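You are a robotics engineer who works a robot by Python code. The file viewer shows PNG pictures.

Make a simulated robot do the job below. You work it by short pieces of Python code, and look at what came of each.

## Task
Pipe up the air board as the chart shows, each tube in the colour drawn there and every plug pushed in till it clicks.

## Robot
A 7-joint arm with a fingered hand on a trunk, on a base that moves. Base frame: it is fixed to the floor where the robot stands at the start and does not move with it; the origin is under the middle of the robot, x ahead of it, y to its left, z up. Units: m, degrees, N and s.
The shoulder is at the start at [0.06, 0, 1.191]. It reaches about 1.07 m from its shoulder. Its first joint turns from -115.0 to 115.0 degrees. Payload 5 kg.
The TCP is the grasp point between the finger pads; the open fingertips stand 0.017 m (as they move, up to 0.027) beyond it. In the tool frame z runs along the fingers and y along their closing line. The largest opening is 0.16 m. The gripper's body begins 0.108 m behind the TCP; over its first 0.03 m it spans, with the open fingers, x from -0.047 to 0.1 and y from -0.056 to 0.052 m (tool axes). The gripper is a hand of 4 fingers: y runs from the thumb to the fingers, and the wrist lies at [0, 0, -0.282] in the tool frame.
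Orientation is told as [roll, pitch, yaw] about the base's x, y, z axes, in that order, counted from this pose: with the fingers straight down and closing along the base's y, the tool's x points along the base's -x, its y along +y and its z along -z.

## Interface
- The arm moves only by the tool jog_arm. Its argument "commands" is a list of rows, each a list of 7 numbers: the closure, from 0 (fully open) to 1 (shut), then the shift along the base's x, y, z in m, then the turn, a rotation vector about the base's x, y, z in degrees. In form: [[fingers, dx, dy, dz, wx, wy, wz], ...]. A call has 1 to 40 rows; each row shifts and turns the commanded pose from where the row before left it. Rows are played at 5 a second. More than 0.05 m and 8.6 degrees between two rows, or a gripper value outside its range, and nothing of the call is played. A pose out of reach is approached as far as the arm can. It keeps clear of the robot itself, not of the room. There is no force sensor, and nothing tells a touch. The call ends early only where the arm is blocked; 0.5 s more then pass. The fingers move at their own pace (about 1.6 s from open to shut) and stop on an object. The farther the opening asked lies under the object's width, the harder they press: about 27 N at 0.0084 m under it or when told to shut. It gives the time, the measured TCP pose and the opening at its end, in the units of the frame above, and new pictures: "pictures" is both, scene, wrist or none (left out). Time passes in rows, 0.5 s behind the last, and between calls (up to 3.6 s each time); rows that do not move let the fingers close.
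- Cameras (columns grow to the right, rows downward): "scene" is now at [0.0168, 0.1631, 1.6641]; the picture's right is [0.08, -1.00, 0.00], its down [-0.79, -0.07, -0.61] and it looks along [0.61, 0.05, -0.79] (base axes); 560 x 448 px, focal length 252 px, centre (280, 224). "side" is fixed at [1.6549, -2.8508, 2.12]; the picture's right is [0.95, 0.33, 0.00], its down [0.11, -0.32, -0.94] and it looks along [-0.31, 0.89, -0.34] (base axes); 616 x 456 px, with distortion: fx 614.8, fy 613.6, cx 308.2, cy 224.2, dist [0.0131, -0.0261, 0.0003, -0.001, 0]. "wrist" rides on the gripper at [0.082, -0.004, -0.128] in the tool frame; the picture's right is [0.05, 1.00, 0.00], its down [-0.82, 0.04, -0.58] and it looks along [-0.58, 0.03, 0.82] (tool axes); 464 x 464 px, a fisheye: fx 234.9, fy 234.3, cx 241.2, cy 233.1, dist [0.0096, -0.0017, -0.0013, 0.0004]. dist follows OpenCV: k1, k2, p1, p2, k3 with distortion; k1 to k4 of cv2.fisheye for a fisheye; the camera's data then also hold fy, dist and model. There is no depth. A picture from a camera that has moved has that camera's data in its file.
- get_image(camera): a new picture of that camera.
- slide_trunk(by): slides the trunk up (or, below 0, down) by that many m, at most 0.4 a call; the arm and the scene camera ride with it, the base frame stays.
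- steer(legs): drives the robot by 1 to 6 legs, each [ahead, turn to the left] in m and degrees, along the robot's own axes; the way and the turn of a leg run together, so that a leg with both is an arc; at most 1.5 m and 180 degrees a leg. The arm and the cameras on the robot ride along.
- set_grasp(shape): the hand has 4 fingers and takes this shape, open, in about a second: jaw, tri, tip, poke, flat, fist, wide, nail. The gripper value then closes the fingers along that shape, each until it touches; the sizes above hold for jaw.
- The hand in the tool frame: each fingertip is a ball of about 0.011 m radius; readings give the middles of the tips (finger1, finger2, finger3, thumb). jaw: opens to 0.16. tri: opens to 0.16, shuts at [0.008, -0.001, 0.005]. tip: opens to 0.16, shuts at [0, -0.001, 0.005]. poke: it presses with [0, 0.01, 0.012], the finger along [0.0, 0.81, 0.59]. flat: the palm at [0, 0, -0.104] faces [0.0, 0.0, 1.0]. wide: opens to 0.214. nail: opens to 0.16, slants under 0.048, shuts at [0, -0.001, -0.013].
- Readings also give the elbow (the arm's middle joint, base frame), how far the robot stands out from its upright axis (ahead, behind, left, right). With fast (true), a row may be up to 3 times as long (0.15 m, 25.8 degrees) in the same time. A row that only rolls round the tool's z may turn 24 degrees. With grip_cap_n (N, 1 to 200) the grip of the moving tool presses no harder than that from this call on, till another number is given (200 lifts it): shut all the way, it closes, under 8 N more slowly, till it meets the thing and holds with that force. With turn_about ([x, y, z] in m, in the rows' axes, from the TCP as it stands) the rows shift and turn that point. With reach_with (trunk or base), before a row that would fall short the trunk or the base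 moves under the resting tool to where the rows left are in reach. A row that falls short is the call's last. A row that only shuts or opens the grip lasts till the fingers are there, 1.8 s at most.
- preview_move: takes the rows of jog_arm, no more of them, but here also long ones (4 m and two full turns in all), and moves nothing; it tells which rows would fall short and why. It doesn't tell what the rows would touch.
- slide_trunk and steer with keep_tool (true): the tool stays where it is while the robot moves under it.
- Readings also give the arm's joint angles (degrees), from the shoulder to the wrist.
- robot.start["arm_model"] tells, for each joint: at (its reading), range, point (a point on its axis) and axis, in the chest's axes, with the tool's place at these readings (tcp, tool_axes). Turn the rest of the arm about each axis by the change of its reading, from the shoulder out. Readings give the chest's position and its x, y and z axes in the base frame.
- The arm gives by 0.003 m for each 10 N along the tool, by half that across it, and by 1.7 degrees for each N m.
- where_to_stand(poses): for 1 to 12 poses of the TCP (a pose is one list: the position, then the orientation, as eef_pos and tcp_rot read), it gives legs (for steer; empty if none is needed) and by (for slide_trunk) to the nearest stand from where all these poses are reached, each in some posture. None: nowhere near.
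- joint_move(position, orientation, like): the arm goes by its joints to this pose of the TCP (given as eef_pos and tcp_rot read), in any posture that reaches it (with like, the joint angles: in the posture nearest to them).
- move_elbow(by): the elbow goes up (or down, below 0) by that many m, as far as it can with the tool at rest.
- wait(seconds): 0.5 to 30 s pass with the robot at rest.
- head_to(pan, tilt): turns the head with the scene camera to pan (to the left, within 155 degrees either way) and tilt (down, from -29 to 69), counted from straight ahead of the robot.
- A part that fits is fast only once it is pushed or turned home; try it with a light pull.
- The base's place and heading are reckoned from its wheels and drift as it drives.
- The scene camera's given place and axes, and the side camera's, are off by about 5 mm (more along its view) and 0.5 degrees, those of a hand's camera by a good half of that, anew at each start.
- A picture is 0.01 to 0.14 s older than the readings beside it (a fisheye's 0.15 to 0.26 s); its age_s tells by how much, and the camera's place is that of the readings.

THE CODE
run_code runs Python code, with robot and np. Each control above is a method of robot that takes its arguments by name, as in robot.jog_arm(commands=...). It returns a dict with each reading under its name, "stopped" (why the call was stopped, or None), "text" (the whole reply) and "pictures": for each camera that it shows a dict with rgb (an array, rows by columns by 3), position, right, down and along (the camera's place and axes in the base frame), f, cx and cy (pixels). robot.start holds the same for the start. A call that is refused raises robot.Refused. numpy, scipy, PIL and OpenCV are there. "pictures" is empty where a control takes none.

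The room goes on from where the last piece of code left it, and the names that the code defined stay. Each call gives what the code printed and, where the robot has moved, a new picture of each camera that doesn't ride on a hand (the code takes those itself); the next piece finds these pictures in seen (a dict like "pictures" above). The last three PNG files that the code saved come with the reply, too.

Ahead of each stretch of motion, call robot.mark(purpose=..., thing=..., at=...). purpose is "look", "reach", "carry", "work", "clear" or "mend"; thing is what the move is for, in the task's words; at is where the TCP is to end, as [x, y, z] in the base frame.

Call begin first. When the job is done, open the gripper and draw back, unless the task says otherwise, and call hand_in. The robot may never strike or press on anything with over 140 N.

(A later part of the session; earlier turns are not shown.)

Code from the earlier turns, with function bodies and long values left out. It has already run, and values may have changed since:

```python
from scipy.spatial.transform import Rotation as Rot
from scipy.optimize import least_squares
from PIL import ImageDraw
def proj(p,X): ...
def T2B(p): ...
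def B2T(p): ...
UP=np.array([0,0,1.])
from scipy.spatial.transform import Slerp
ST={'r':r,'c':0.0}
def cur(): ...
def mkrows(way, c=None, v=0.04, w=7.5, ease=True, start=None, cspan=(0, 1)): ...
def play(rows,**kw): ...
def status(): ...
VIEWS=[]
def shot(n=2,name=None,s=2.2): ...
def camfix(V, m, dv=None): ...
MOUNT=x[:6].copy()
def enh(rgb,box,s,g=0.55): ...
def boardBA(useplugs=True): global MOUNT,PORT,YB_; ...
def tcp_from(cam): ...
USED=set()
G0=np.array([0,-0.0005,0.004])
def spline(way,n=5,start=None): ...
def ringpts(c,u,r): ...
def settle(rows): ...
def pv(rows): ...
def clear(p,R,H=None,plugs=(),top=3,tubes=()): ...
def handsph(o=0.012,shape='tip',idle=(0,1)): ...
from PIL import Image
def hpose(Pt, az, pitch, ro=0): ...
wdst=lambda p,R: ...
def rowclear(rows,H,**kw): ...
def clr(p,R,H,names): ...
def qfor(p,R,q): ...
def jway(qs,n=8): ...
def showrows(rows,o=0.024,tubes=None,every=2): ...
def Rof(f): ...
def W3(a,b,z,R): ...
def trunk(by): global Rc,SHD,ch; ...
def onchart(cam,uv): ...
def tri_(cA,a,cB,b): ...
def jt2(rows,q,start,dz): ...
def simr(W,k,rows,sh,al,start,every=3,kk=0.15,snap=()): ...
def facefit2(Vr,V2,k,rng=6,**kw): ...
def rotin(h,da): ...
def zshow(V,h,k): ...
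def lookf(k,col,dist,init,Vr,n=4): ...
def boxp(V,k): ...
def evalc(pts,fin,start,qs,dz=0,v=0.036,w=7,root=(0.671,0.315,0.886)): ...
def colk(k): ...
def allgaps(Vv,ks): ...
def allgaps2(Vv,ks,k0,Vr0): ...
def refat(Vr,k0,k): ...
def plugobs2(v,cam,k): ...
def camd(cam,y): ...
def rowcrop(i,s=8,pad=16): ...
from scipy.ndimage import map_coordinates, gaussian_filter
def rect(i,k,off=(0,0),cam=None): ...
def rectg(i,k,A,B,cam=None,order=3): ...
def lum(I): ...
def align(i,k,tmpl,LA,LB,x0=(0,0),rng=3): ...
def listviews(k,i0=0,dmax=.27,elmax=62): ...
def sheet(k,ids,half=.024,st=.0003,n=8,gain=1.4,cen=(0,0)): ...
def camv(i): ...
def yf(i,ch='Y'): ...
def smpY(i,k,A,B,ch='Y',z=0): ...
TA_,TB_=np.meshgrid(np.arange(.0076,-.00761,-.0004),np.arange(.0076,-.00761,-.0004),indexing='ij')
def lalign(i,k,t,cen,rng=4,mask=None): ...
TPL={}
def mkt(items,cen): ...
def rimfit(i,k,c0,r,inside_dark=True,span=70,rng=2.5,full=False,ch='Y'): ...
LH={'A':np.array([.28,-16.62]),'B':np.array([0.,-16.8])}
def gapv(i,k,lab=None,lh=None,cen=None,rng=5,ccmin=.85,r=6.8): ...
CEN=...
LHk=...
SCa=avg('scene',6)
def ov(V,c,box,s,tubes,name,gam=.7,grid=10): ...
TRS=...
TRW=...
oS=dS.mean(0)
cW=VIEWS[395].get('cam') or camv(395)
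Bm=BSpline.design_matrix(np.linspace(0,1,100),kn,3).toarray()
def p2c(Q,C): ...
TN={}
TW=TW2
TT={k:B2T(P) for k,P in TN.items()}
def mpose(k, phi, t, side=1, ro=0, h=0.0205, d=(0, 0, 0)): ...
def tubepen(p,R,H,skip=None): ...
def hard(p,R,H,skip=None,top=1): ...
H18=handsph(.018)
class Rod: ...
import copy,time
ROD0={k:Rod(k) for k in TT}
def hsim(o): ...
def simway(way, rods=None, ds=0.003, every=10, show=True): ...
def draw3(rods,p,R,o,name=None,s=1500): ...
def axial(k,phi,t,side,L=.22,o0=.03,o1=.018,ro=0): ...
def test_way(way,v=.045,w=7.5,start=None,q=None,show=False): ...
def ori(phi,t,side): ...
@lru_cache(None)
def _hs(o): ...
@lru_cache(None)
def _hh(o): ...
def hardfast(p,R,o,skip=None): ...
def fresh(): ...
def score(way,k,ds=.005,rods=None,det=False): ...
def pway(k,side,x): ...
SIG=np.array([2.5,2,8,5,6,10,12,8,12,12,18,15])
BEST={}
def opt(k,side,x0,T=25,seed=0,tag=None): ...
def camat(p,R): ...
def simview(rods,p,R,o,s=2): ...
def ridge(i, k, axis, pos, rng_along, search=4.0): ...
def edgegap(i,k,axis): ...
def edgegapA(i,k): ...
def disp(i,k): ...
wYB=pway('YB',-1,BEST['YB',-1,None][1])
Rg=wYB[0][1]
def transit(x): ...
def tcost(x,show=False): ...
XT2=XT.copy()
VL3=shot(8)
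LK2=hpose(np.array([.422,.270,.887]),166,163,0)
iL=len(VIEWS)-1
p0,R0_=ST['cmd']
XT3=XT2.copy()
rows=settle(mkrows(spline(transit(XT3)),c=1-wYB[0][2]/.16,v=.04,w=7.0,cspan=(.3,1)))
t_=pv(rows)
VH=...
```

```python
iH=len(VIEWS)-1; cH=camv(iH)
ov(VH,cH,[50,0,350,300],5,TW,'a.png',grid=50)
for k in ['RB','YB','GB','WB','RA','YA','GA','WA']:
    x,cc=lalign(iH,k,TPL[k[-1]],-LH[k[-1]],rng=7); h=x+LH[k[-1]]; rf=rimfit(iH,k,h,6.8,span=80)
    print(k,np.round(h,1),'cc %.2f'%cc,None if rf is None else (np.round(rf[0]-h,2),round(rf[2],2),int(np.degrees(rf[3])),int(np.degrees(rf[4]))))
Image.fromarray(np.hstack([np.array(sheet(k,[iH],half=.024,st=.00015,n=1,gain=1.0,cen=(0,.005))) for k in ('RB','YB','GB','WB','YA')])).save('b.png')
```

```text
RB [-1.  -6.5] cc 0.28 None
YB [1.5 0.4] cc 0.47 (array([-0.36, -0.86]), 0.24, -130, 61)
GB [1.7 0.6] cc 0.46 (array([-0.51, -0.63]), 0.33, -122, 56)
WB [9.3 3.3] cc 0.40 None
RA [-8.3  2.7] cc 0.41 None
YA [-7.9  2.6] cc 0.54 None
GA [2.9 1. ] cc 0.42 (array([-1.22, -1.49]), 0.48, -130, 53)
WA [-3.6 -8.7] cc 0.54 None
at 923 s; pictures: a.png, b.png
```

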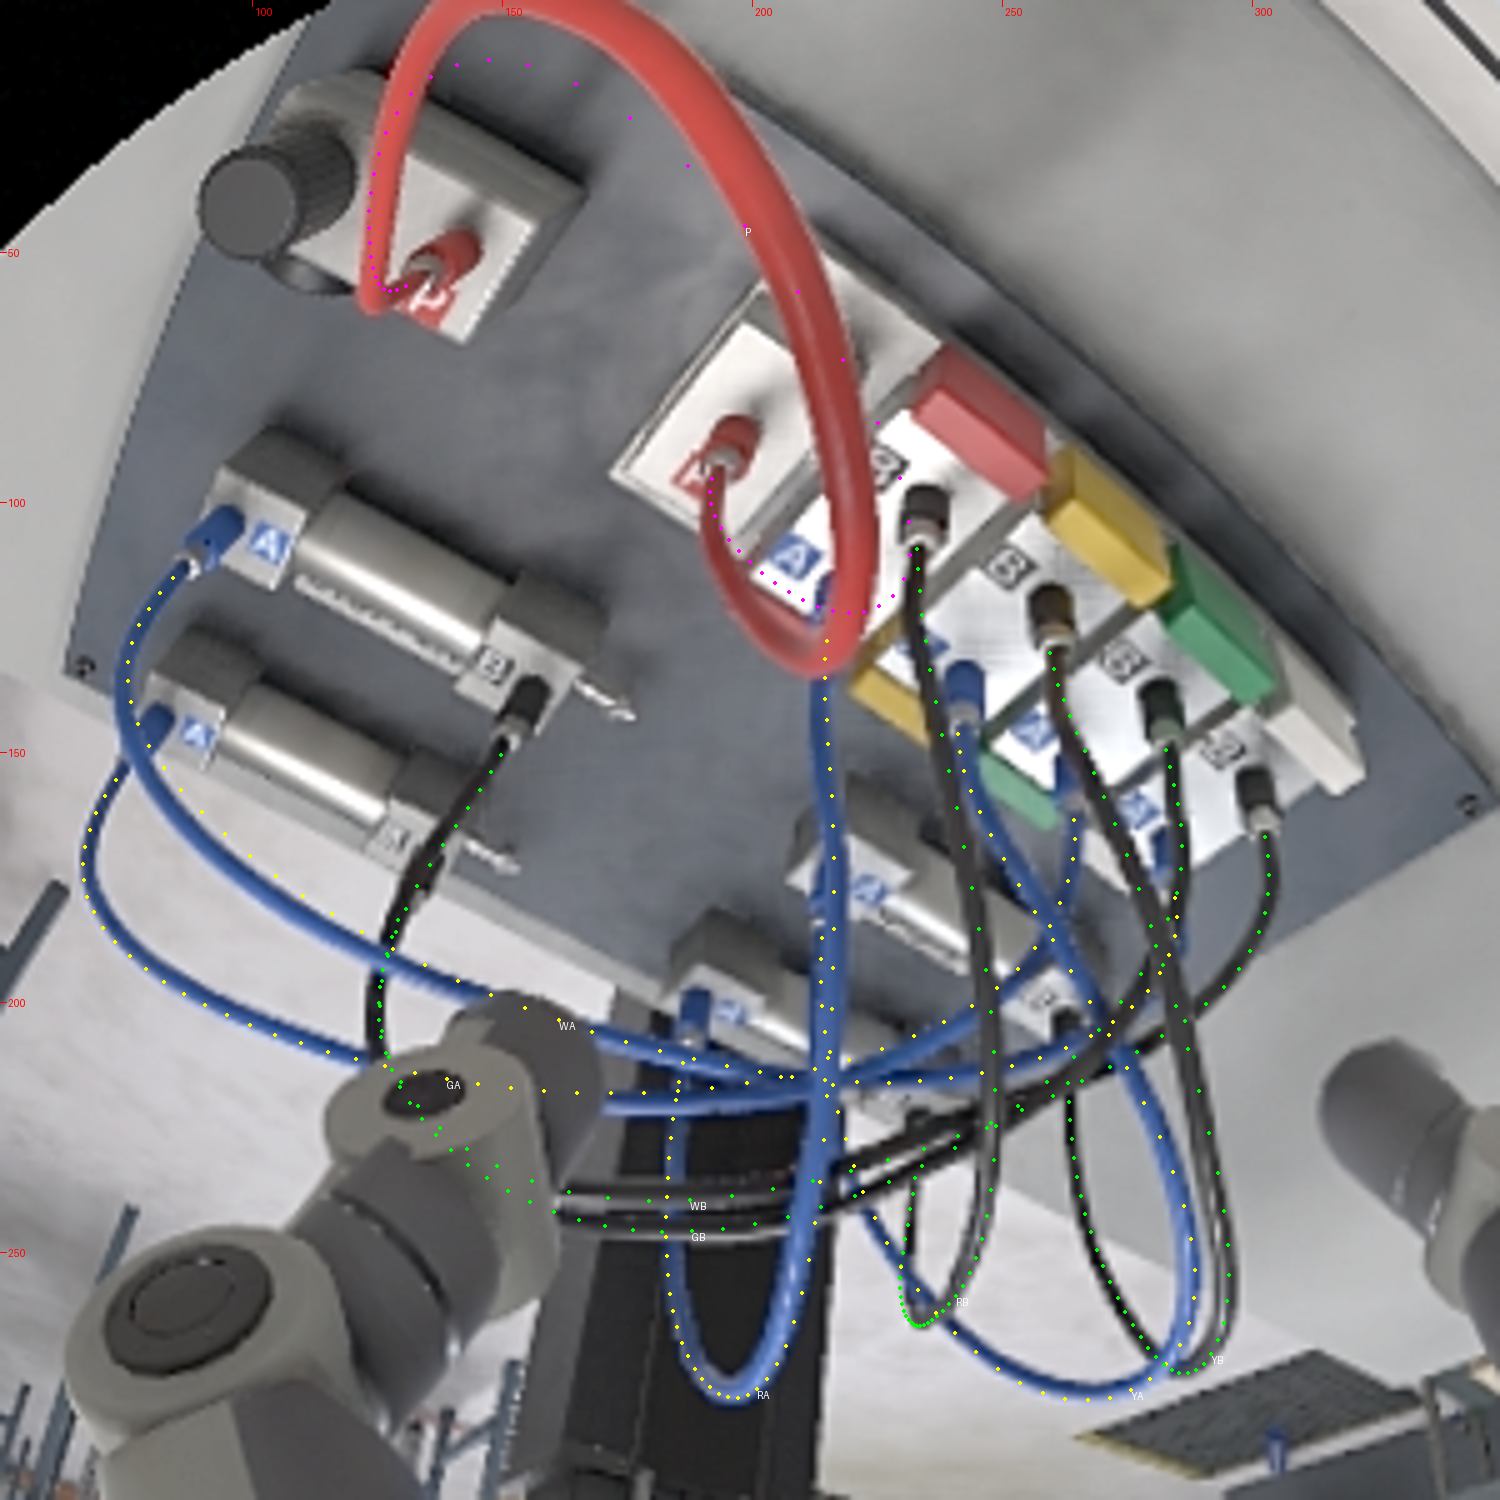

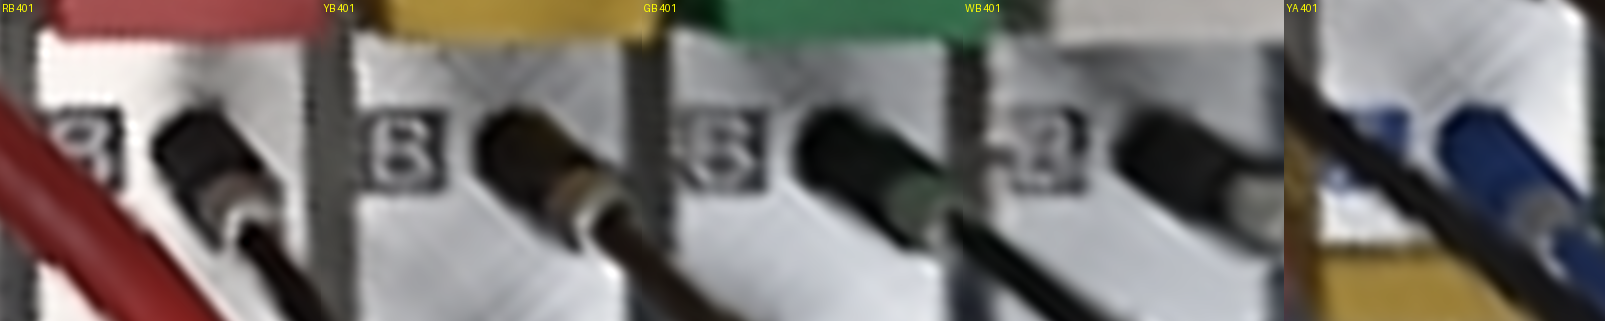

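```python
k='P'; A0,A1=PORT['P']+UP*.0293,PORT['regP']+UP*.0293; C0_=np.linalg.lstsq(Bm,TN['P'],rcond=None)[0]; qs=np.array(TRS[k])/12-.5+[190,200]-oS; qw=np.array(TRW[k])/5-.5+[40,0]
qh=np.array([(400,290),(373,303),(372,250),(385,150),(415,55),(460,5),(600,22),(700,130),(780,280),(830,420),(853,560),(848,635),(820,666),(770,645),(725,585),(708,520),(715,470)])/5-.5+[50,0]
def curve(x): return Bm@np.vstack([A0,x.reshape(-1,3),A1])
def res(x):
    P=curve(x); D=np.diff(P,axis=0); L=np.linalg.norm(D,axis=1); t=D/L[:,None]
    return np.r_[p2c(qs,proj(SCa,P)).ravel()/.7,p2c(qw,proj(cW,P)).ravel()/1.5,p2c(qh,proj(cH,P)).ravel()/1.5,(t[0]-UP)/.1,(t[-1]+UP)/.1,np.diff(t,axis=0).ravel()/.08,(L/L.mean()-1)/.15]
s=least_squares(res,C0_[1:-1].ravel(),x_scale=.01,loss='soft_l1'); P=curve(s.x); TN['P']=P; TT['P']=B2T(P); TW=list(TN.items()); ROD0['P']=Rod('P')
print('len %.3f top %.3f'%(np.linalg.norm(np.diff(P,axis=0),axis=1).sum(),P[:,2].max()),[np.round(B2T(P[j]),3).tolist() for j in (10,20,30,40,50,60)])
# robust evaluation of the way in to YB from the present pose
def jitter(way,d): return [way[0]]+[(p+T2B(d),R,o) for p,R,o in way[1:]]
print(score(wYB,'YB',det=True)[:3])
def full(x):
    w=pway('YB',-1,x); return [(ST['cmd'][0],ST['cmd'][1],.0995)]+w[1:]
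x=BEST['YB',-1,None][1].copy(); c=score(full(x),'YB'); rs=np.random.RandomState(5); t0=time.time(); n=0
while time.time()-t0<60:
    y=x+SIG*rs.randn(12)*(rs.rand(12)<.45)*rs.choice([.5,1,1.6]); w=full(y)
    if max(wdst(a,b) for a,b,_ in w)>.78 or hard(w[-1][0],w[-1][1],H18,'YB')[0][0]<3.0: continue
    d=score(w,'YB'); n+=1
    if d<c: x,c=y,d
print(n,np.round(x,1)); XYB=x; wYB=full(x); print(score(wYB,'YB',det=True)[:3])
for p,R,o in wYB: print(np.round(B2T(p),3),round(o,3),'wd %.3f'%wdst(p,R))
```

```text
len 0.463 top 1.052 [[0.697, 0.361, 0.933], [0.711, 0.351, 0.976], [0.735, 0.35, 1.016], [0.767, 0.366, 1.046], [0.794, 0.402, 1.05], [0.796, 0.439, 1.027]]
(np.float64(5.90873553331596), {'P': ('4.0N', '47'), 'RB': ('0.7N', '6')}, np.float64(3.8))
198 [ 36.5  18.8  30.3   0.1  64.   78.3  44.9  -1.7  78.1 112.5  53.1  50.7]
(np.float64(2.3978801702674524), {'P': ('0.3N', '35'), 'RB': ('0.9N', '20')}, np.float64(3.5))
[0.728 0.314 1.082] 0.1 wd 0.746
[0.748 0.292 0.965] 0.112 wd 0.754
[0.735 0.285 0.951] 0.078 wd 0.742
[0.711 0.267 0.887] 0.018 wd 0.729
at 923 s; pictures: none, as the robot has not moved
```

```python
for d in ((.004,0,0),(-.004,0,0),(0,.004,0),(0,-.004,0)):
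    w=jitter(wYB,np.array(d)); w[-1]=wYB[-1]; print(d,score(w,'YB',det=True)[:3])
ims=[]
for j in (2,3,4):
    rods=score(wYB[:j],'YB',det=True)[3]; ims.append(draw3(rods,*wYB[j-1]))
Image.fromarray(np.vstack(ims)).save('a.png'); print(score(wYB[::-1],'YB',rods=rods,det=True)[:3])
p,R,o=wYB[-1]
for oo,idl in ((.018,(0,)),(.010,(0,1))):
    for dz in (0,-.004): print(oo,dz,hard(p+UP*dz,R,handsph(oo,idle=idl),'YB',top=4))
```

```text
(0.004, 0, 0) (np.float64(2.387515722270403), {'P': ('0.2N', '33'), 'RB': ('1.0N', '23')}, np.float64(3.3))
(-0.004, 0, 0) (np.float64(2.1615232705282557), {'P': ('0.1N', '35'), 'RB': ('0.8N', '17')}, np.float64(3.9))
(0, 0.004, 0) (np.float64(2.9674994234816627), {'P': ('0.3N', '40'), 'RB': ('1.1N', '19')}, np.float64(3.5))
(0, -0.004, 0) (np.float64(2.078252575036576), {'P': ('0.2N', '23'), 'RB': ('0.9N', '20')}, np.float64(3.7))
(np.float64(1.8928317768808398), {'P': ('0.2N', '26'), 'RB': ('0.9N', '18')}, np.float64(3.5))
0.018 0 [(4.6, 'rcaps', 'f20'), (6.4, 'plug RB', 'thk1'), (7.7, 'valves', 'thn'), (11.2, 'plug YA', 'th0')]
0.018 -0.004 [(1.1, 'rcaps', 'f20'), (3.4, 'plug RB', 'thk1'), (3.7, 'valves', 'thn'), (10.8, 'plug YA', 'th0')]
0.01 0 [(5.8, 'rcaps', 'f20'), (7.2, 'plug RB', 'thk1'), (7.7, 'valves', 'thn'), (11.5, 'plug YA', 'th0')]
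0.01 -0.004 [(2.7, 'rcaps', 'f20'), (3.7, 'valves', 'thn'), (4.4, 'plug RB', 'thk1'), (11.2, 'plug YA', 'th0')]
at 923 s; pictures: a.png
```

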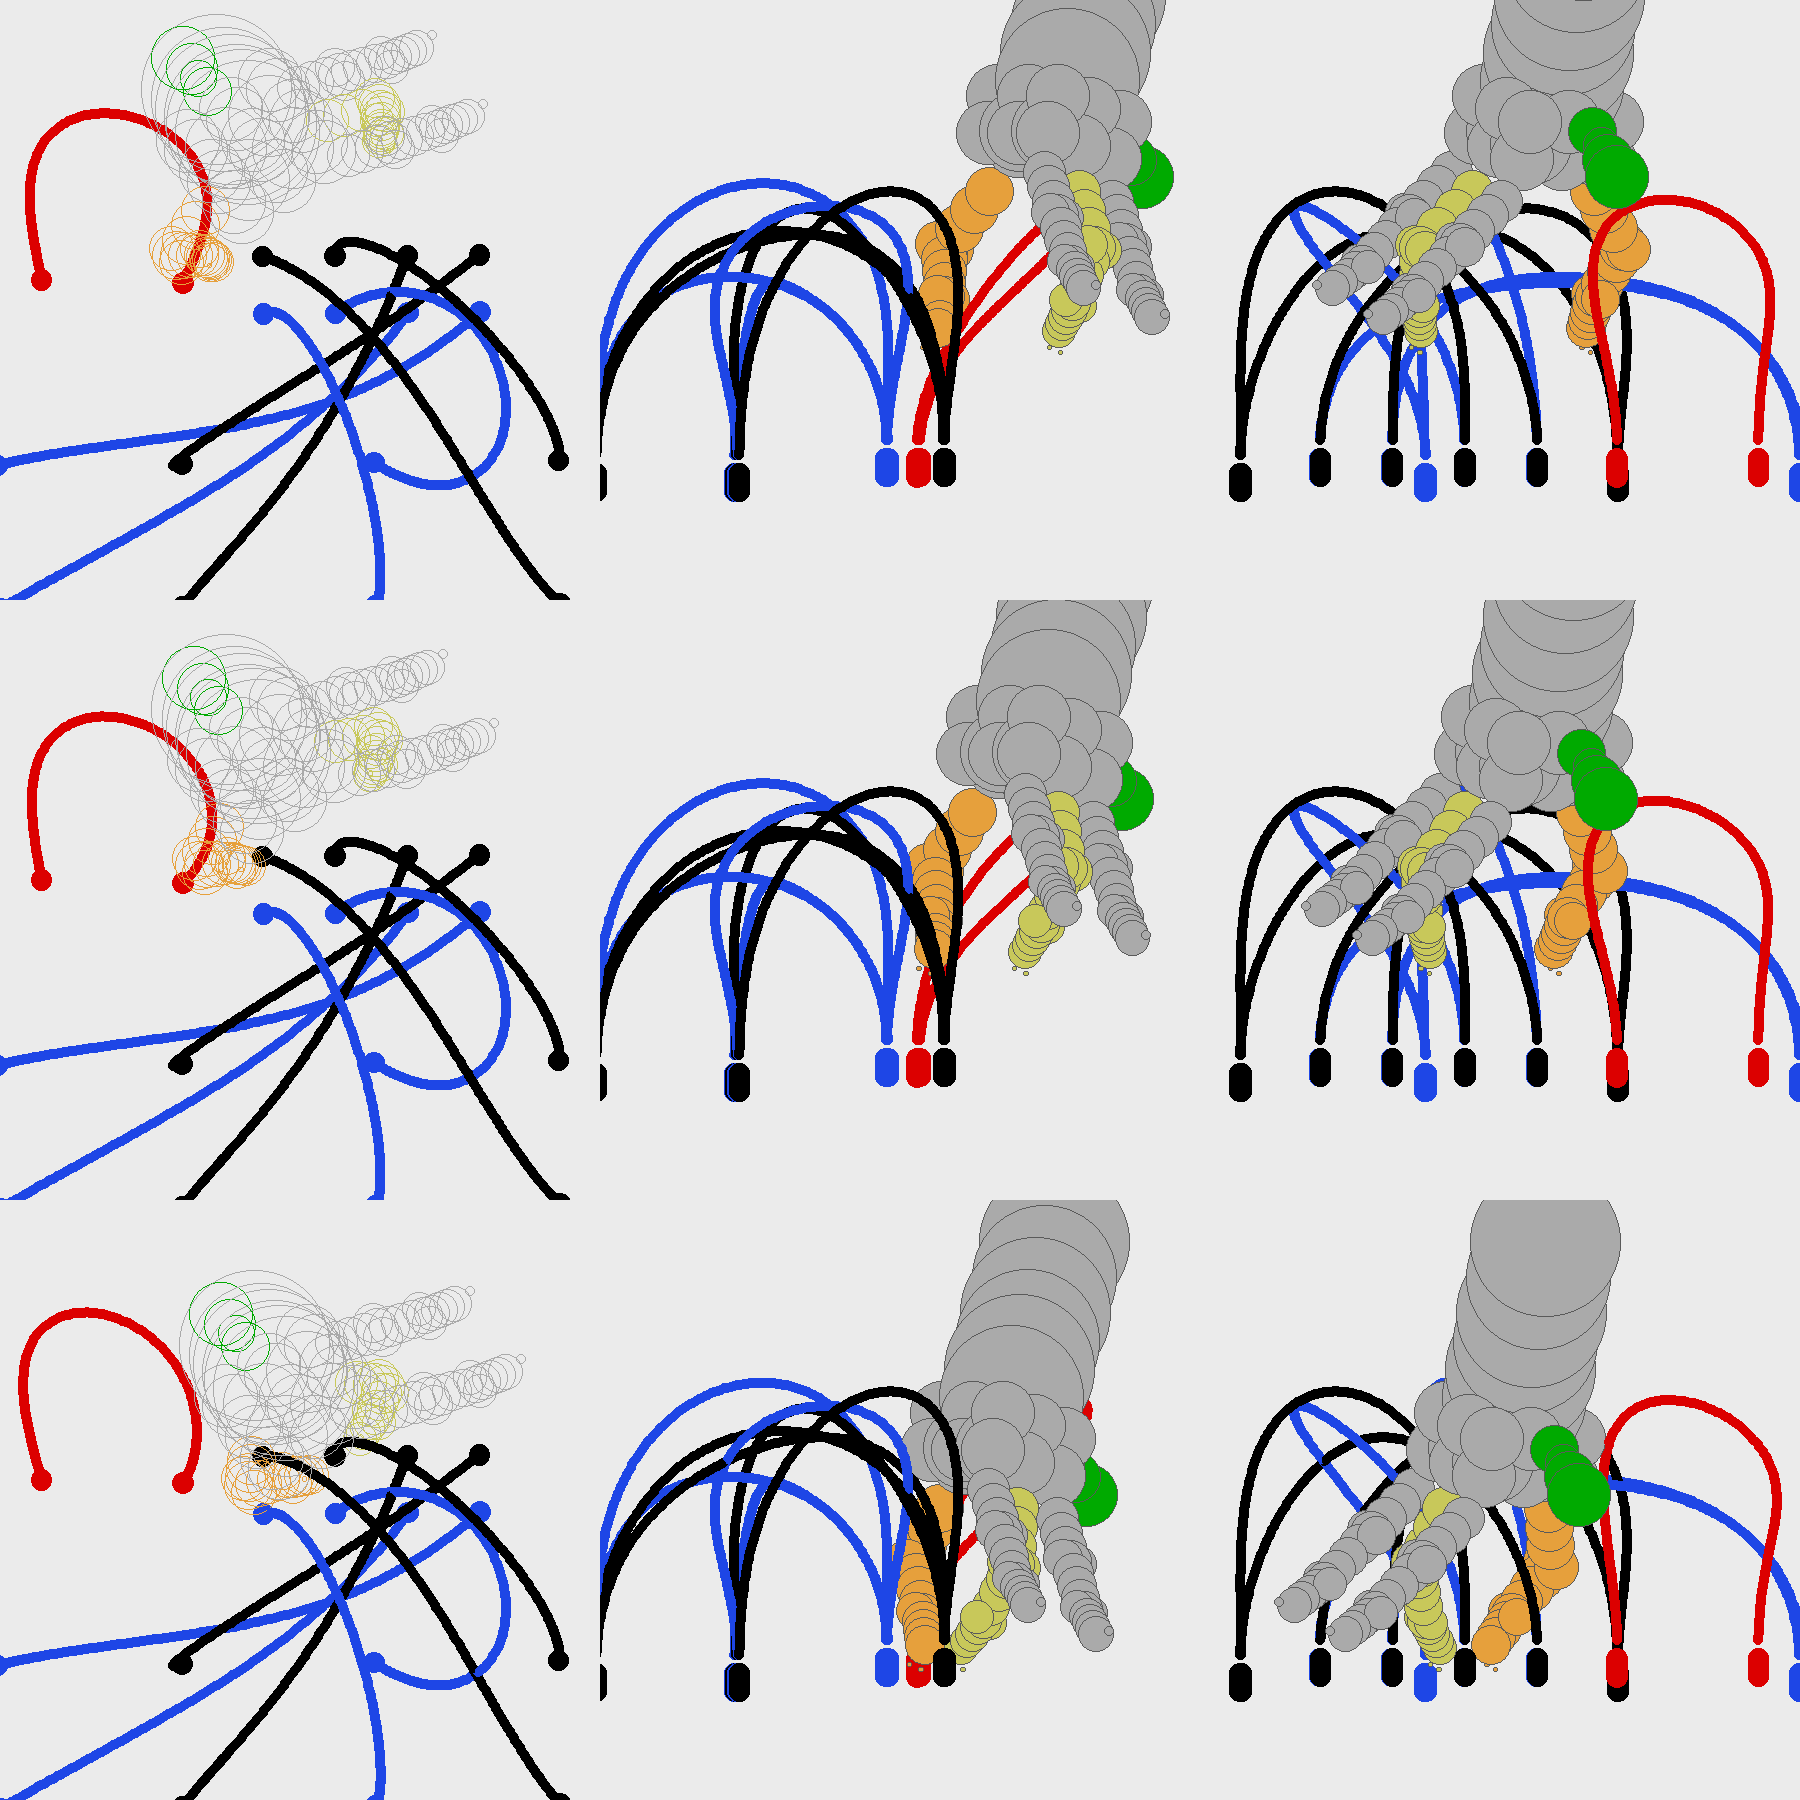

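```python
pF,RF,_=wYB[-1]
def thumbgap(way):
    out={k:9 for k in ('P','RB','RA','YB')}
    for (p0,Ra,o0),(p1,Rb,o1) in zip(way[:-1],way[1:]):
        for f in np.linspace(0,1,15):
            nm,X,r=_hs(int(round((o0+(o1-o0)*f)*1e3))); m=np.array([n[:2] in('th','f2') for n in nm]); R=Slerp([0,1],Rot.from_matrix([Ra,Rb]))(f).as_matrix(); W=B2T(p0+(p1-p0)*f+X[m]@R.T)
            for k in out: out[k]=min(out[k],(np.linalg.norm(W[:,None]-TT[k][None],axis=2)-r[m,None]-.003).min())
    return {k:round(float(v*1e3)) for k,v in out.items()}
s0=(ST['cmd'][0],ST['cmd'][1],.0977)
for A_,oa,B_,ob in (((.748,.292,.965),.112,(.735,.285,.951),.078),((.732,.287,.975),.085,(.722,.283,.93),.06),((.728,.285,.975),.08,(.716,.283,.93),.055),((.730,.283,.975),.09,(.719,.279,.925),.06),((.735,.28,.97),.10,(.724,.276,.925),.07),((.726,.287,.98),.07,(.713,.285,.93),.045)):
    w=[s0,(T2B(np.array(A_)),RF,oa),(T2B(np.array(B_)),RF,ob),(pF,RF,.018)]; print(A_,oa,B_,ob,thumbgap(w[:3]),score(w,'YB',ds=.003,det=True)[:3])
```

```text
(0.748, 0.292, 0.965) 0.112 (0.735, 0.285, 0.951) 0.078 {'P': -14, 'RB': 10, 'RA': 20, 'YB': 36} (np.float64(2.311958388478677), {'P': ('0.1N', '35'), 'RB': ('0.9N', '21')}, np.float64(3.5))
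(0.732, 0.287, 0.975) 0.085 (0.722, 0.283, 0.93) 0.06 {'P': -5, 'RB': -2, 'RA': 8, 'YB': 21} (np.float64(2.553653484376056), {'P': ('0.5N', '39'), 'RB': ('0.8N', '16')}, np.float64(3.5))
(0.728, 0.285, 0.975) 0.08 (0.716, 0.283, 0.93) 0.055 {'P': 0, 'RB': 1, 'RA': 3, 'YB': 14} (np.float64(2.5427990010492465), {'P': ('0.7N', '37'), 'RB': ('0.7N', '12')}, np.float64(4.1))
(0.73, 0.283, 0.975) 0.09 (0.719, 0.279, 0.925) 0.06 {'P': -4, 'RB': -1, 'RA': 5, 'YB': 22} (np.float64(2.0072379080844334), {'P': ('0.1N', '37'), 'RB': ('0.7N', '13')}, np.float64(3.6))
(0.735, 0.28, 0.97) 0.1 (0.724, 0.276, 0.925) 0.07 {'P': -7, 'RB': -3, 'RA': 7, 'YB': 32} (np.float64(1.8427630226883762), {'P': ('0.2N', '17'), 'RB': ('0.8N', '16')}, np.float64(3.1))
(0.726, 0.287, 0.98) 0.07 (0.713, 0.285, 0.93) 0.045 {'P': 1, 'RB': 0, 'RA': 3, 'YB': 5} (np.float64(1.8825283379555746), {'P': ('0.1N', '37'), 'RB': ('0.6N', '12')}, np.float64(4.3))
at 923 s; pictures: none, as the robot has not moved
```

```python
DOFF=np.array([.0025,0,.002])
def rowsway(way,v=.025,vo=.008,w=5):
    # way: list of (p,R,o) true poses after the present one; closure follows
    p0,Ra=ST['cmd']; W=[(p0+DOFF,Ra,(1-ST['c'])*.16)]+list(way); P=np.array([x[0] for x in W]); O=np.array([x[2] for x in W]); Rs=Rot.from_matrix([x[1] for x in W])
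    L=[max(np.linalg.norm(P[i+1]-P[i])/v,abs(O[i+1]-O[i])/vo,np.degrees((Rs[i+1]*Rs[i].inv()).magnitude())/w,1e-6) for i in range(len(way))]; s=np.r_[0,np.cumsum(L)]; n=max(1,int(np.ceil(s[-1]+(1 if s[-1]>2 else 0)))); wt=np.ones(n)
    if n>=3: wt[0]=wt[-1]=.5
    u=np.minimum(np.cumsum(wt)/wt.sum()*s[-1],s[-1]); sl_=Slerp(s,Rs); rows=[]; pp=P[0]; Rp=Rs[0]
    for x in u:
        p=np.array([np.interp(x,s,P[:,j]) for j in range(3)]); R=sl_(x); rows.append([float(np.clip(1-np.interp(x,s,O)/.16,0,1))]+list(map(float,p-pp))+list(map(float,np.degrees((R*Rp.inv()).as_rotvec())))); pp=p; Rp=R
    return rows
WA_=(T2B(np.array([.727,.285,.978])),RF,.072); WB_=(T2B(np.array([.714,.284,.93])),RF,.048)
print(thumbgap([s0,WA_,WB_]),score([s0,WA_,WB_,(pF,RF,.018)],'YB',ds=.003,det=True)[:3])
rows=settle(rowsway([WA_],v=.022)); print(len(rows),pv(rows))
play(rows); status(); robot.get_image(camera='wrist'); V1=shot(6,'w.png',3); i1=len(VIEWS)-1
```

```text
{'P': 0, 'RB': 0, 'RA': 3, 'YB': 8} (np.float64(1.9788836960523704), {'P': ('0.2N', '37'), 'RB': ('0.6N', '12')}, np.float64(4.3))
7 every row is in reach
t 925.0 tcp [0.558  0.5462 0.9769] T [0.7271 0.2848 0.9769] rot [0.0, -18.5, -120.6] open 0.0715 | meas-cmd mm [ 2.7 -0.2  0.9] deg [ 0.23 -0.13 -0.11] q [-3.3, 90.1, 68.7, 55.1, 144.1, -109.6, -35.6]
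at 925 s; pictures: scene, side, w.png
```

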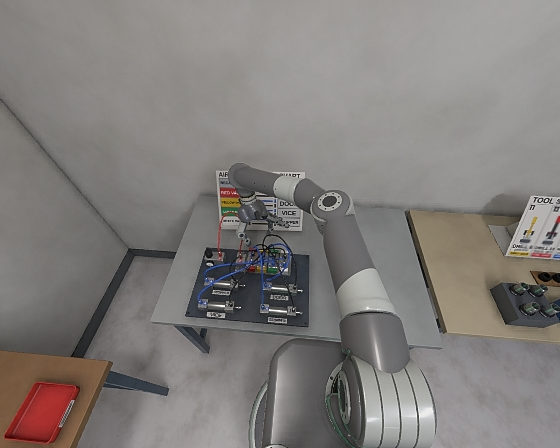

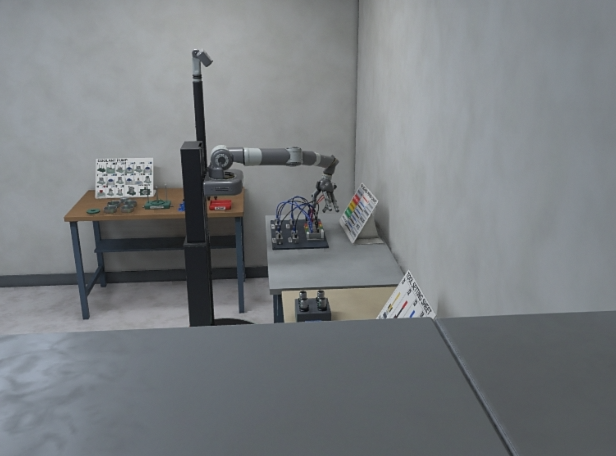

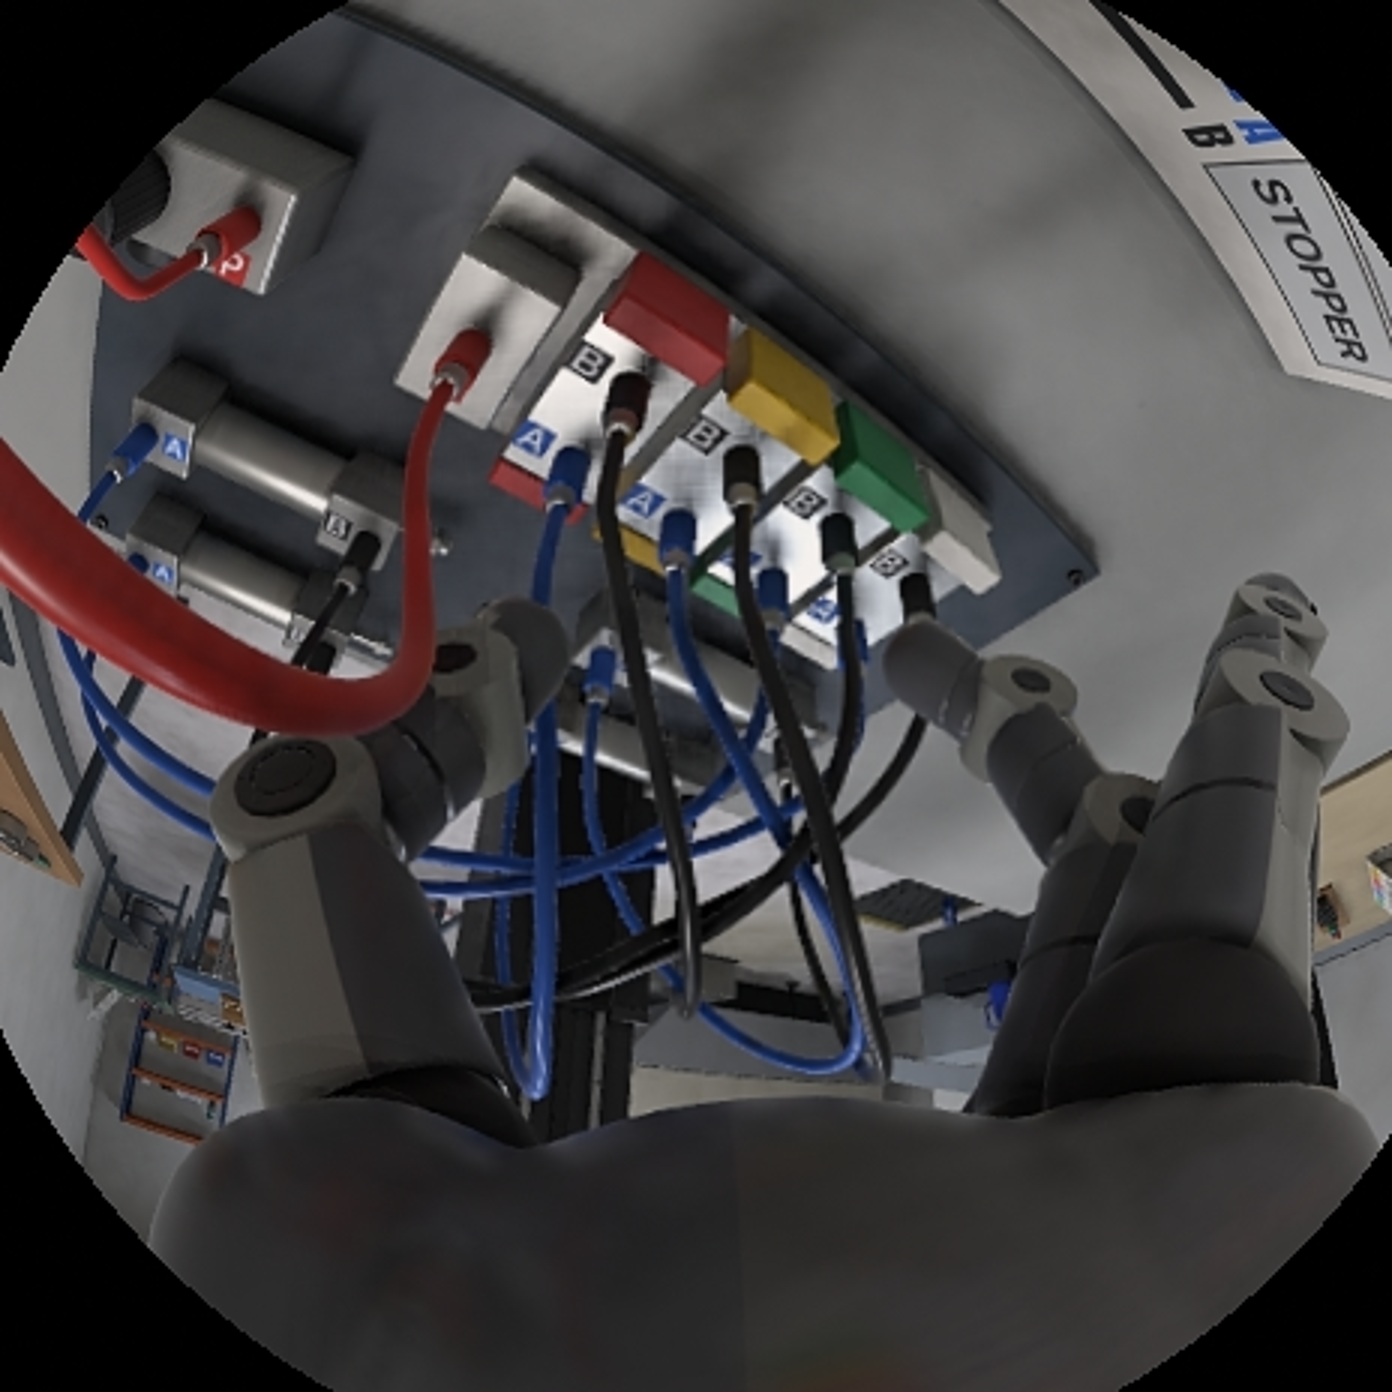

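```python
from scipy.special import erf
def sqmask(ca,cb,hw=6.55,sg=.55):
    f=lambda x:.5*(erf((x+hw)/sg/1.414)-erf((x-hw)/sg/1.414)); return f(TA_*1e3-ca)*f(TB_*1e3-cb)
# the square's centre in each template follows from the hole offset (label is level with its hole, 16.7 mm aside)
LET={}
for lab in 'AB':
    t=TPL[lab]; inner=(np.abs(TA_)<.0058)&(np.abs(TB_)<.0058); lo=np.percentile(t[inner],15); LET[lab]=np.maximum(t-lo,0)*np.clip(sqmask(0,0,5.9,.3),0,1)
def lalign2(i,k,lab,cen,rng=5,sc=None):
    sc=sc or {'A':(0.15,0.),'B':(0.,-.1)}[lab]; S=sqmask(*sc); A=np.stack([LET[lab].ravel(),gaussian_filter(LET[lab],1.5).ravel(),S.ravel(),np.ones(S.size),((1-S)*TA_).ravel()*100,((1-S)*TB_).ravel()*100],1); Q,_=np.linalg.qr(A)
    def res(x): s=smpY(i,k,TA_+x[0]*1e-3,TB_+x[1]*1e-3).ravel(); return (s-Q@(Q.T@s))/s.std()
    best=min(((res((cen[0]+a,cen[1]+b))**2).mean(),cen[0]+a,cen[1]+b) for a in np.arange(-rng,rng+.1,1.) for b in np.arange(-rng,rng+.1,1.))
    s=least_squares(res,best[1:],jac='3-point',loss='soft_l1',f_scale=.4); return s.x,np.sqrt(1-np.mean(s.fun**2))
def disp2(i,k,rng=5):
    lab=k[-1]; x,cc=lalign2(i,k,lab,-LH[lab],rng); h=x+LH[lab]; rf=rimfit(i,k,h,6.8,span=80)
    if rf is None: return h,cc,None
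    u=np.array([np.cos(rf[3]),np.sin(rf[3])]); d=rf[0]-h
    return h,cc,(np.round(d,2).tolist(),'gap %.2f side %.2f'%(d@u*np.tan(rf[4]),d@[-u[1],u[0]]),round(rf[2],2),int(np.degrees(rf[3])),int(np.degrees(rf[4])))
for i in (305,202,iH,i1):
    for k in ['RB','YB','GB','WB','RA','YA','GA']:
        h,cc,o_=disp2(i,k); 
        if cc>.75: print(i,k,np.round(h,2),'cc %.2f'%cc,o_)
Image.fromarray(np.hstack([np.array(sheet(k,[i1],half=.024,st=.00015,n=1,gain=1.0,cen=(0,.005))) for k in ('RB','YB','GB','RA','YA')])).save('b.png')
```

```text
305 YB [ 3.3  -0.29] cc 0.97 ([-0.17, 0.04], 'gap -0.15 side 0.04', 0.58, 0, 41)
305 GB [ 3.28 -0.62] cc 0.98 ([0.06, -0.37], 'gap 0.13 side -0.35', 0.28, -14, 40)
305 WB [ 3.4  -0.98] cc 0.95 ([0.22, -0.06], 'gap 0.17 side 0.04', 0.19, -27, 37)
305 RA [ 2.97 -0.04] cc 0.97 ([0.88, 0.26], 'gap 0.97 side -0.04', 0.16, 18, 46)
305 YA [ 3.1  -0.35] cc 0.97 ([0.46, -0.15], 'gap 0.51 side -0.16', 0.2, 0, 47)
305 GA [ 3.08 -0.63] cc 0.98 ([-0.22, -0.08], 'gap -0.20 side -0.15', 0.13, -18, 46)
202 RB [1.52 1.5 ] cc 0.86 None
202 YB [1.61 1.27] cc 0.97 ([0.55, 0.48], 'gap 0.93 side -0.02', 0.12, 42, 51)
202 WB [1.67 0.62] cc 0.96 ([0.45, 0.25], 'gap 0.73 side 0.30', 0.42, -5, 59)
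202 YA [1.25 1.37] cc 0.86 ([0.54, 0.18], 'gap 0.71 side -0.35', 0.33, 56, 57)
202 GA [1.41 1.02] cc 0.95 None
401 RB [1.66 0.04] cc 0.82 ([-0.66, -0.57], 'gap 1.95 side 0.07', 0.21, -144, 65)
401 YB [1.42 0.07] cc 0.80 ([-0.28, -0.5], 'gap 1.02 side 0.12', 0.24, -130, 61)
401 GB [ 1.38 -0.02] cc 0.81 ([-0.15, -0.04], 'gap 0.17 side -0.11', 0.33, -122, 56)
401 RA [1.6 0.1] cc 0.86 None
402 RB [-0.5   0.29] cc 0.88 ([-0.19, -0.09], 'gap 0.38 side 0.01', 0.39, -157, 60)
402 YB [-0.45  0.23] cc 0.89 ([-0.05, -0.31], 'gap 0.35 side 0.21', 0.17, -139, 56)
402 GB [-0.37  0.03] cc 0.82 ([-0.2, -0.43], 'gap 0.56 side 0.11', 0.21, -127, 50)
402 WB [-0.43 -0.08] cc 0.81 ([-0.42, -0.35], 'gap 0.50 side -0.18', 0.28, -119, 44)
402 RA [-0.56  0.33] cc 0.88 ([-0.17, -0.22], 'gap 0.32 side 0.16', 0.32, -162, 54)
402 YA [-0.46  0.28] cc 0.85 ([0.22, -0.22], 'gap -0.08 side 0.31', 0.32, -147, 50)
at 925 s; pictures: b.png
```

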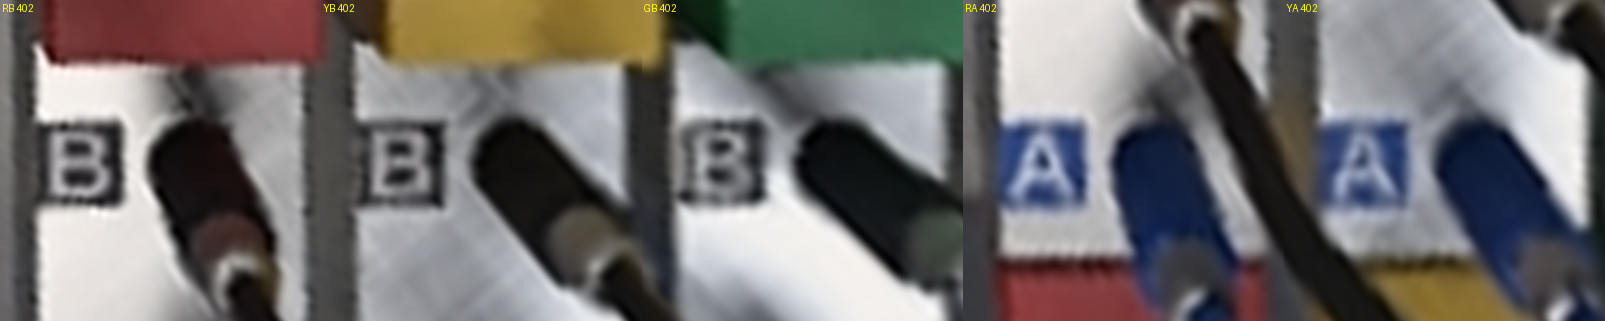

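```python
def locl(i,ks=('RB','YB','GB','WB','RA','YA','GA'),verbose=True):
    V=VIEWS[i]; c0=camv(i); X=[];UV=[];hs={}
    for k in ks:
        x,cc=lalign2(i,k,k[-1],-LH[k[-1]],4)
        if cc>.8: hs[k]=(x+LH[k[-1]],x)
    med=np.median([v[0] for v in hs.values()],0); hs={k:v for k,v in hs.items() if np.linalg.norm(v[0]-med)<1.2}
    for k,(h,x) in hs.items(): X.append(PORT[k]+T2B(np.r_[-LH[k[-1]]*1e-3,0])); UV.append(proj(c0,PORT[k]+T2B(np.r_[x*1e-3,0])))
    X=np.array(X);UV=np.array(UV); s=least_squares(lambda y:np.r_[((proj(camfix(V,MOUNT,y),X)-UV)/.2).ravel(),y/[1,1,1,.2,.2,.2]],np.zeros(6)); V['cam']=camfix(V,MOUNT,s.x); p,R=tcp_from(V['cam'])
    if verbose: print('loc',list(hs),'h',np.round(med,2),'dv',np.round(s.x,2),'res %.2f'%np.std(s.fun[:-6]*.2),'tcp-read',np.round(B2T(p-V['eef'][0])*1e3,1))
    return p,R
def where(p,R,k):
    g=p+R@G0-PORT[k]; ey=R[:,1]-UP*R[2,1]; ey/=np.linalg.norm(ey); es=np.cross(ey,UP); es*=np.sign(es@-R[:,2]); return np.round(np.array([g@es,g@ey,g[2]])*1e3,1)
pa,Ra=locl(i1); DOFF=pa-ST['cmd'][0]; print(DOFF)
PRE=(pF+UP*.006+(WB_[0]-pF)*[.12,.12,0],RF,.024)
rows=settle(rowsway([WB_,PRE],v=.016,vo=.007)); print(len(rows),pv(rows),score([WA_,WB_,PRE],'YB',ds=.003,det=True)[:3])
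play(rows); status(); robot.get_image(camera='wrist'); V2=shot(6,'w.png',3); i2=len(VIEWS)-1; pa,Ra=locl(i2); print('pinch vs YB (back,y,h)',where(pa,Ra,'YB'),where(*cur(),'YB'))
```

```text
loc ['RB', 'YB', 'GB', 'WB', 'RA', 'YA'] h [-0.46  0.25] dv [ 0.21 -0.29 -0.46 -0.01 -0.01 -0.02] res 0.04 tcp-read [ 1.3 -0.5 -0. ]
[ 0.004  -0.0001  0.0009]
9 every row is in reach (np.float64(2.087537349803509), {'P': ('0.1N', '37'), 'RB': ('0.6N', '11')}, np.float64(5.3))
t 927.3 tcp [0.5473 0.5253 0.8929] T [0.709  0.2697 0.8929] rot [0.0, -18.7, -120.6] open 0.0238 | meas-cmd mm [ 1.9 -0.3  0.7] deg [ 0.05 -0.03 -0.11] q [-2.0, 96.4, 66.9, 56.4, 136.2, -102.2, -38.3]
loc ['RB', 'YB', 'RA'] h [-2.96 -0.56] dv [ 1.38  0.5  -1.2  -0.15 -0.02 -0.13] res 0.07 tcp-read [ 1.5  0.3 -0. ]
pinch vs YB (back,y,h) [ 1.8 -2.5 31.8] [ 0.4 -3.1 31.8]
at 927 s; pictures: scene, side, w.png
```

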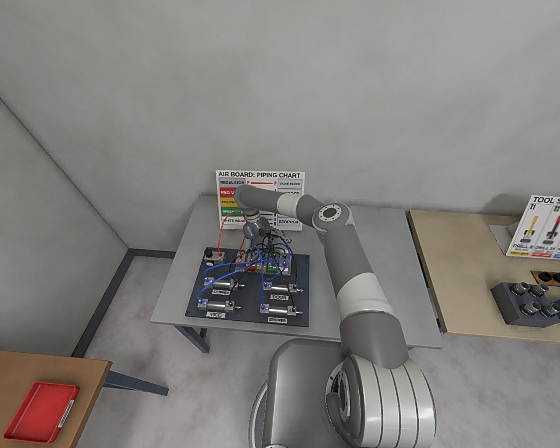

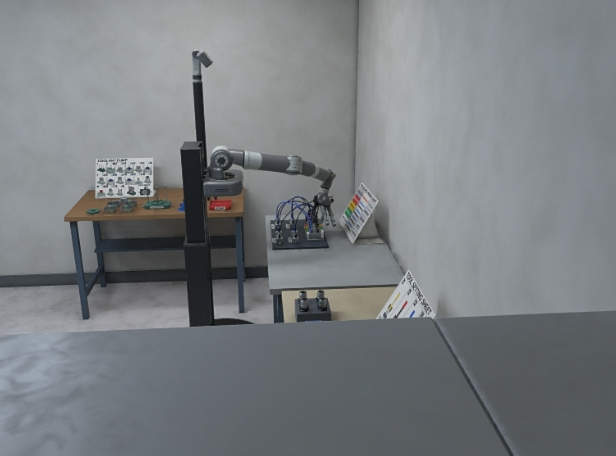

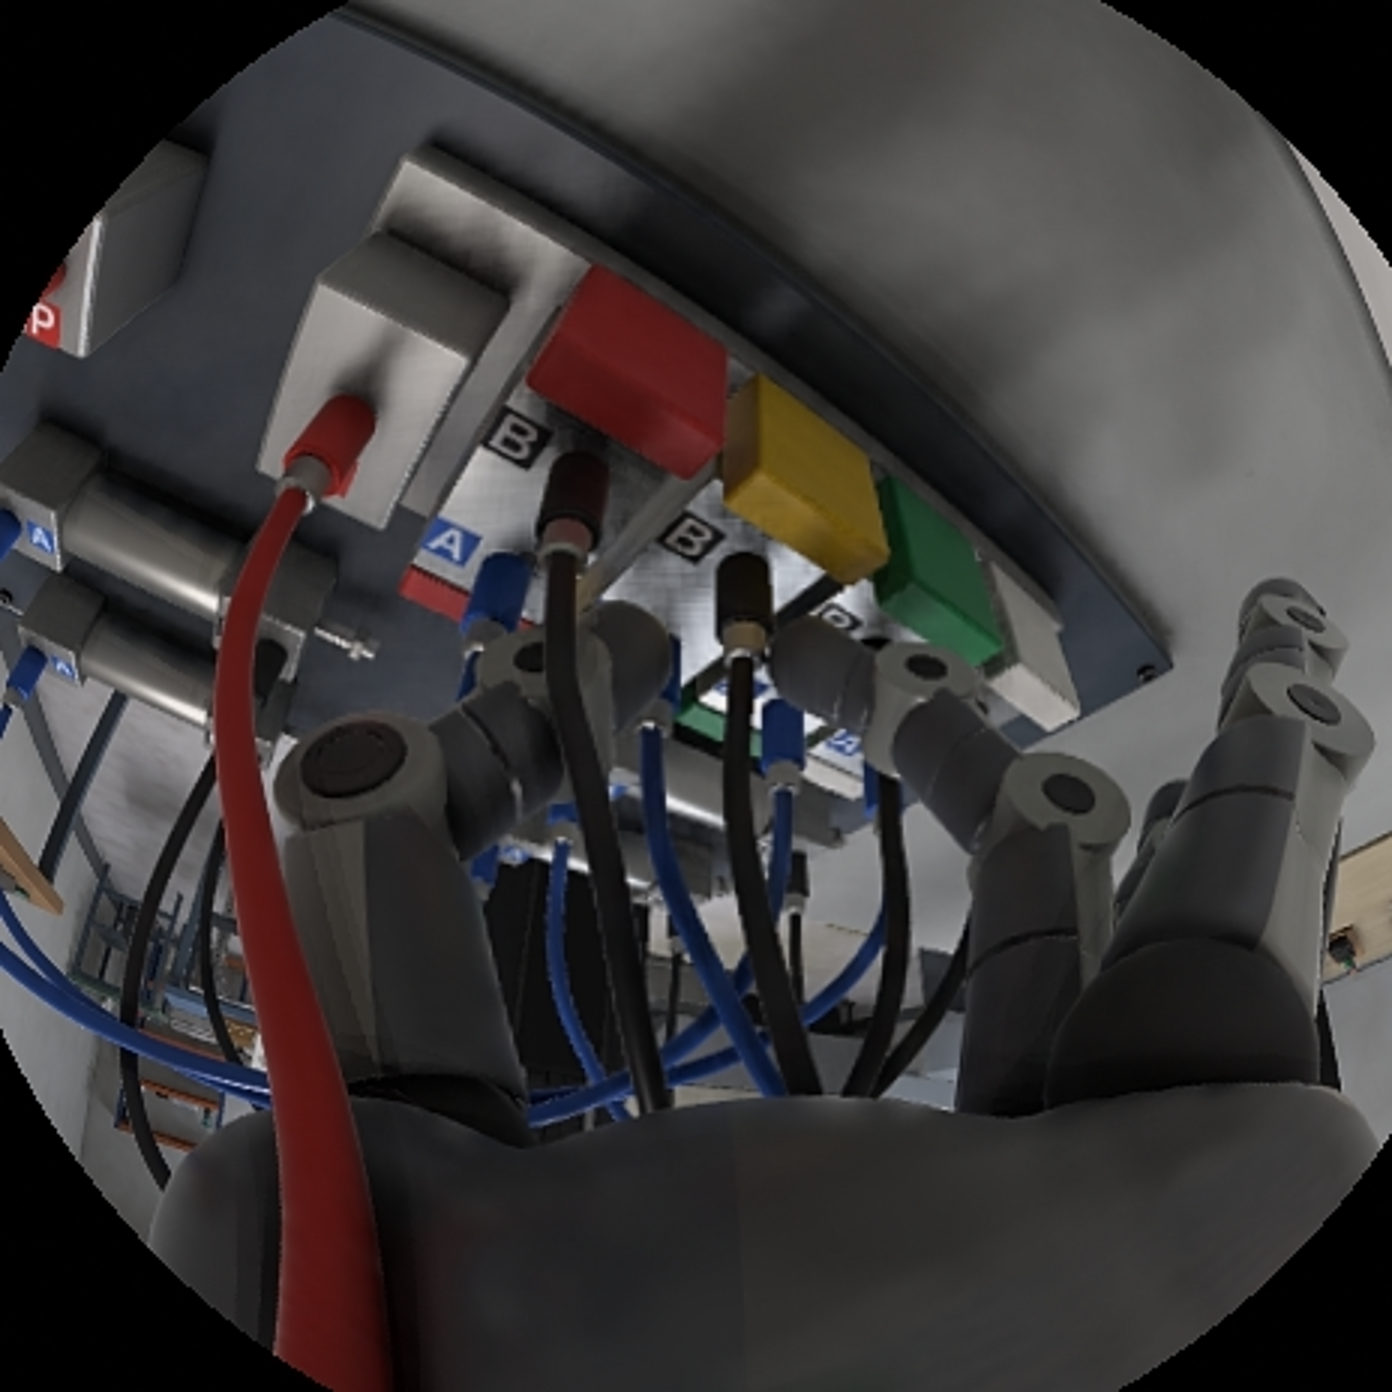

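```python
def closeup(i,k,name='a.png',half=42,s=14):
    V=VIEWS[i]; c=V['cam']; p,R=tcp_from(c); cen=proj(c,PORT[k]+UP*.02); box=np.r_[cen-half,cen+half].astype(int); I=enh(V['rgb'],box,s,.55); d=ImageDraw.Draw(I)
    def dots(P,col):
        for q in (proj(c,P)-box[:2]+.5)*s: d.ellipse([q[0]-1.5,q[1]-1.5,q[0]+1.5,q[1]+1.5],fill=col)
    for z,r,cl in ((0,.0068,(0,255,0)),(.0217,.0068,(0,255,0)),(.0293,.005,(255,255,0))): dots(ringpts(PORT[k]+UP*z,UP,r),cl)
    for t,r in ((V['tips'][1],.011),(V['tips'][3],.012)):
        C=p+R@t; v=C-c['position']; D=np.linalg.norm(v); dots(ringpts(C-v/D*r*r/D,v/D,r),(255,0,255))
    dots((p+R@G0)[None],(255,0,0))
    if name: I.save(name)
    return I
closeup(i2,'YB'); print(np.round(V2['tips']*1e3,1))
for k in ('YB','RB','RA'): print(k,disp2(i2,k))
```

```text
[[ 29.7 122.8 -13.4]
 [  0.   16.7   5.4]
 [-30.1 121.6 -12.6]
 [  0.3 -24.2   3.5]]
YB (array([-2.884 , -0.7945]), np.float64(0.9293123481523236), ([-0.25, -0.52], 'gap 0.58 side 0.22', 0.26, -138, 47))
RB (array([-3.0448, -0.1522]), np.float64(0.8774249930810096), ([-0.08, -0.47], 'gap 0.32 side 0.41', 0.23, -160, 53))
RA (array([-3.4877, -0.3244]), np.float64(0.9356355030561785), ([-0.14, -0.26], 'gap 0.20 side 0.22', 0.41, -166, 44))
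at 927 s; pictures: a.png
```

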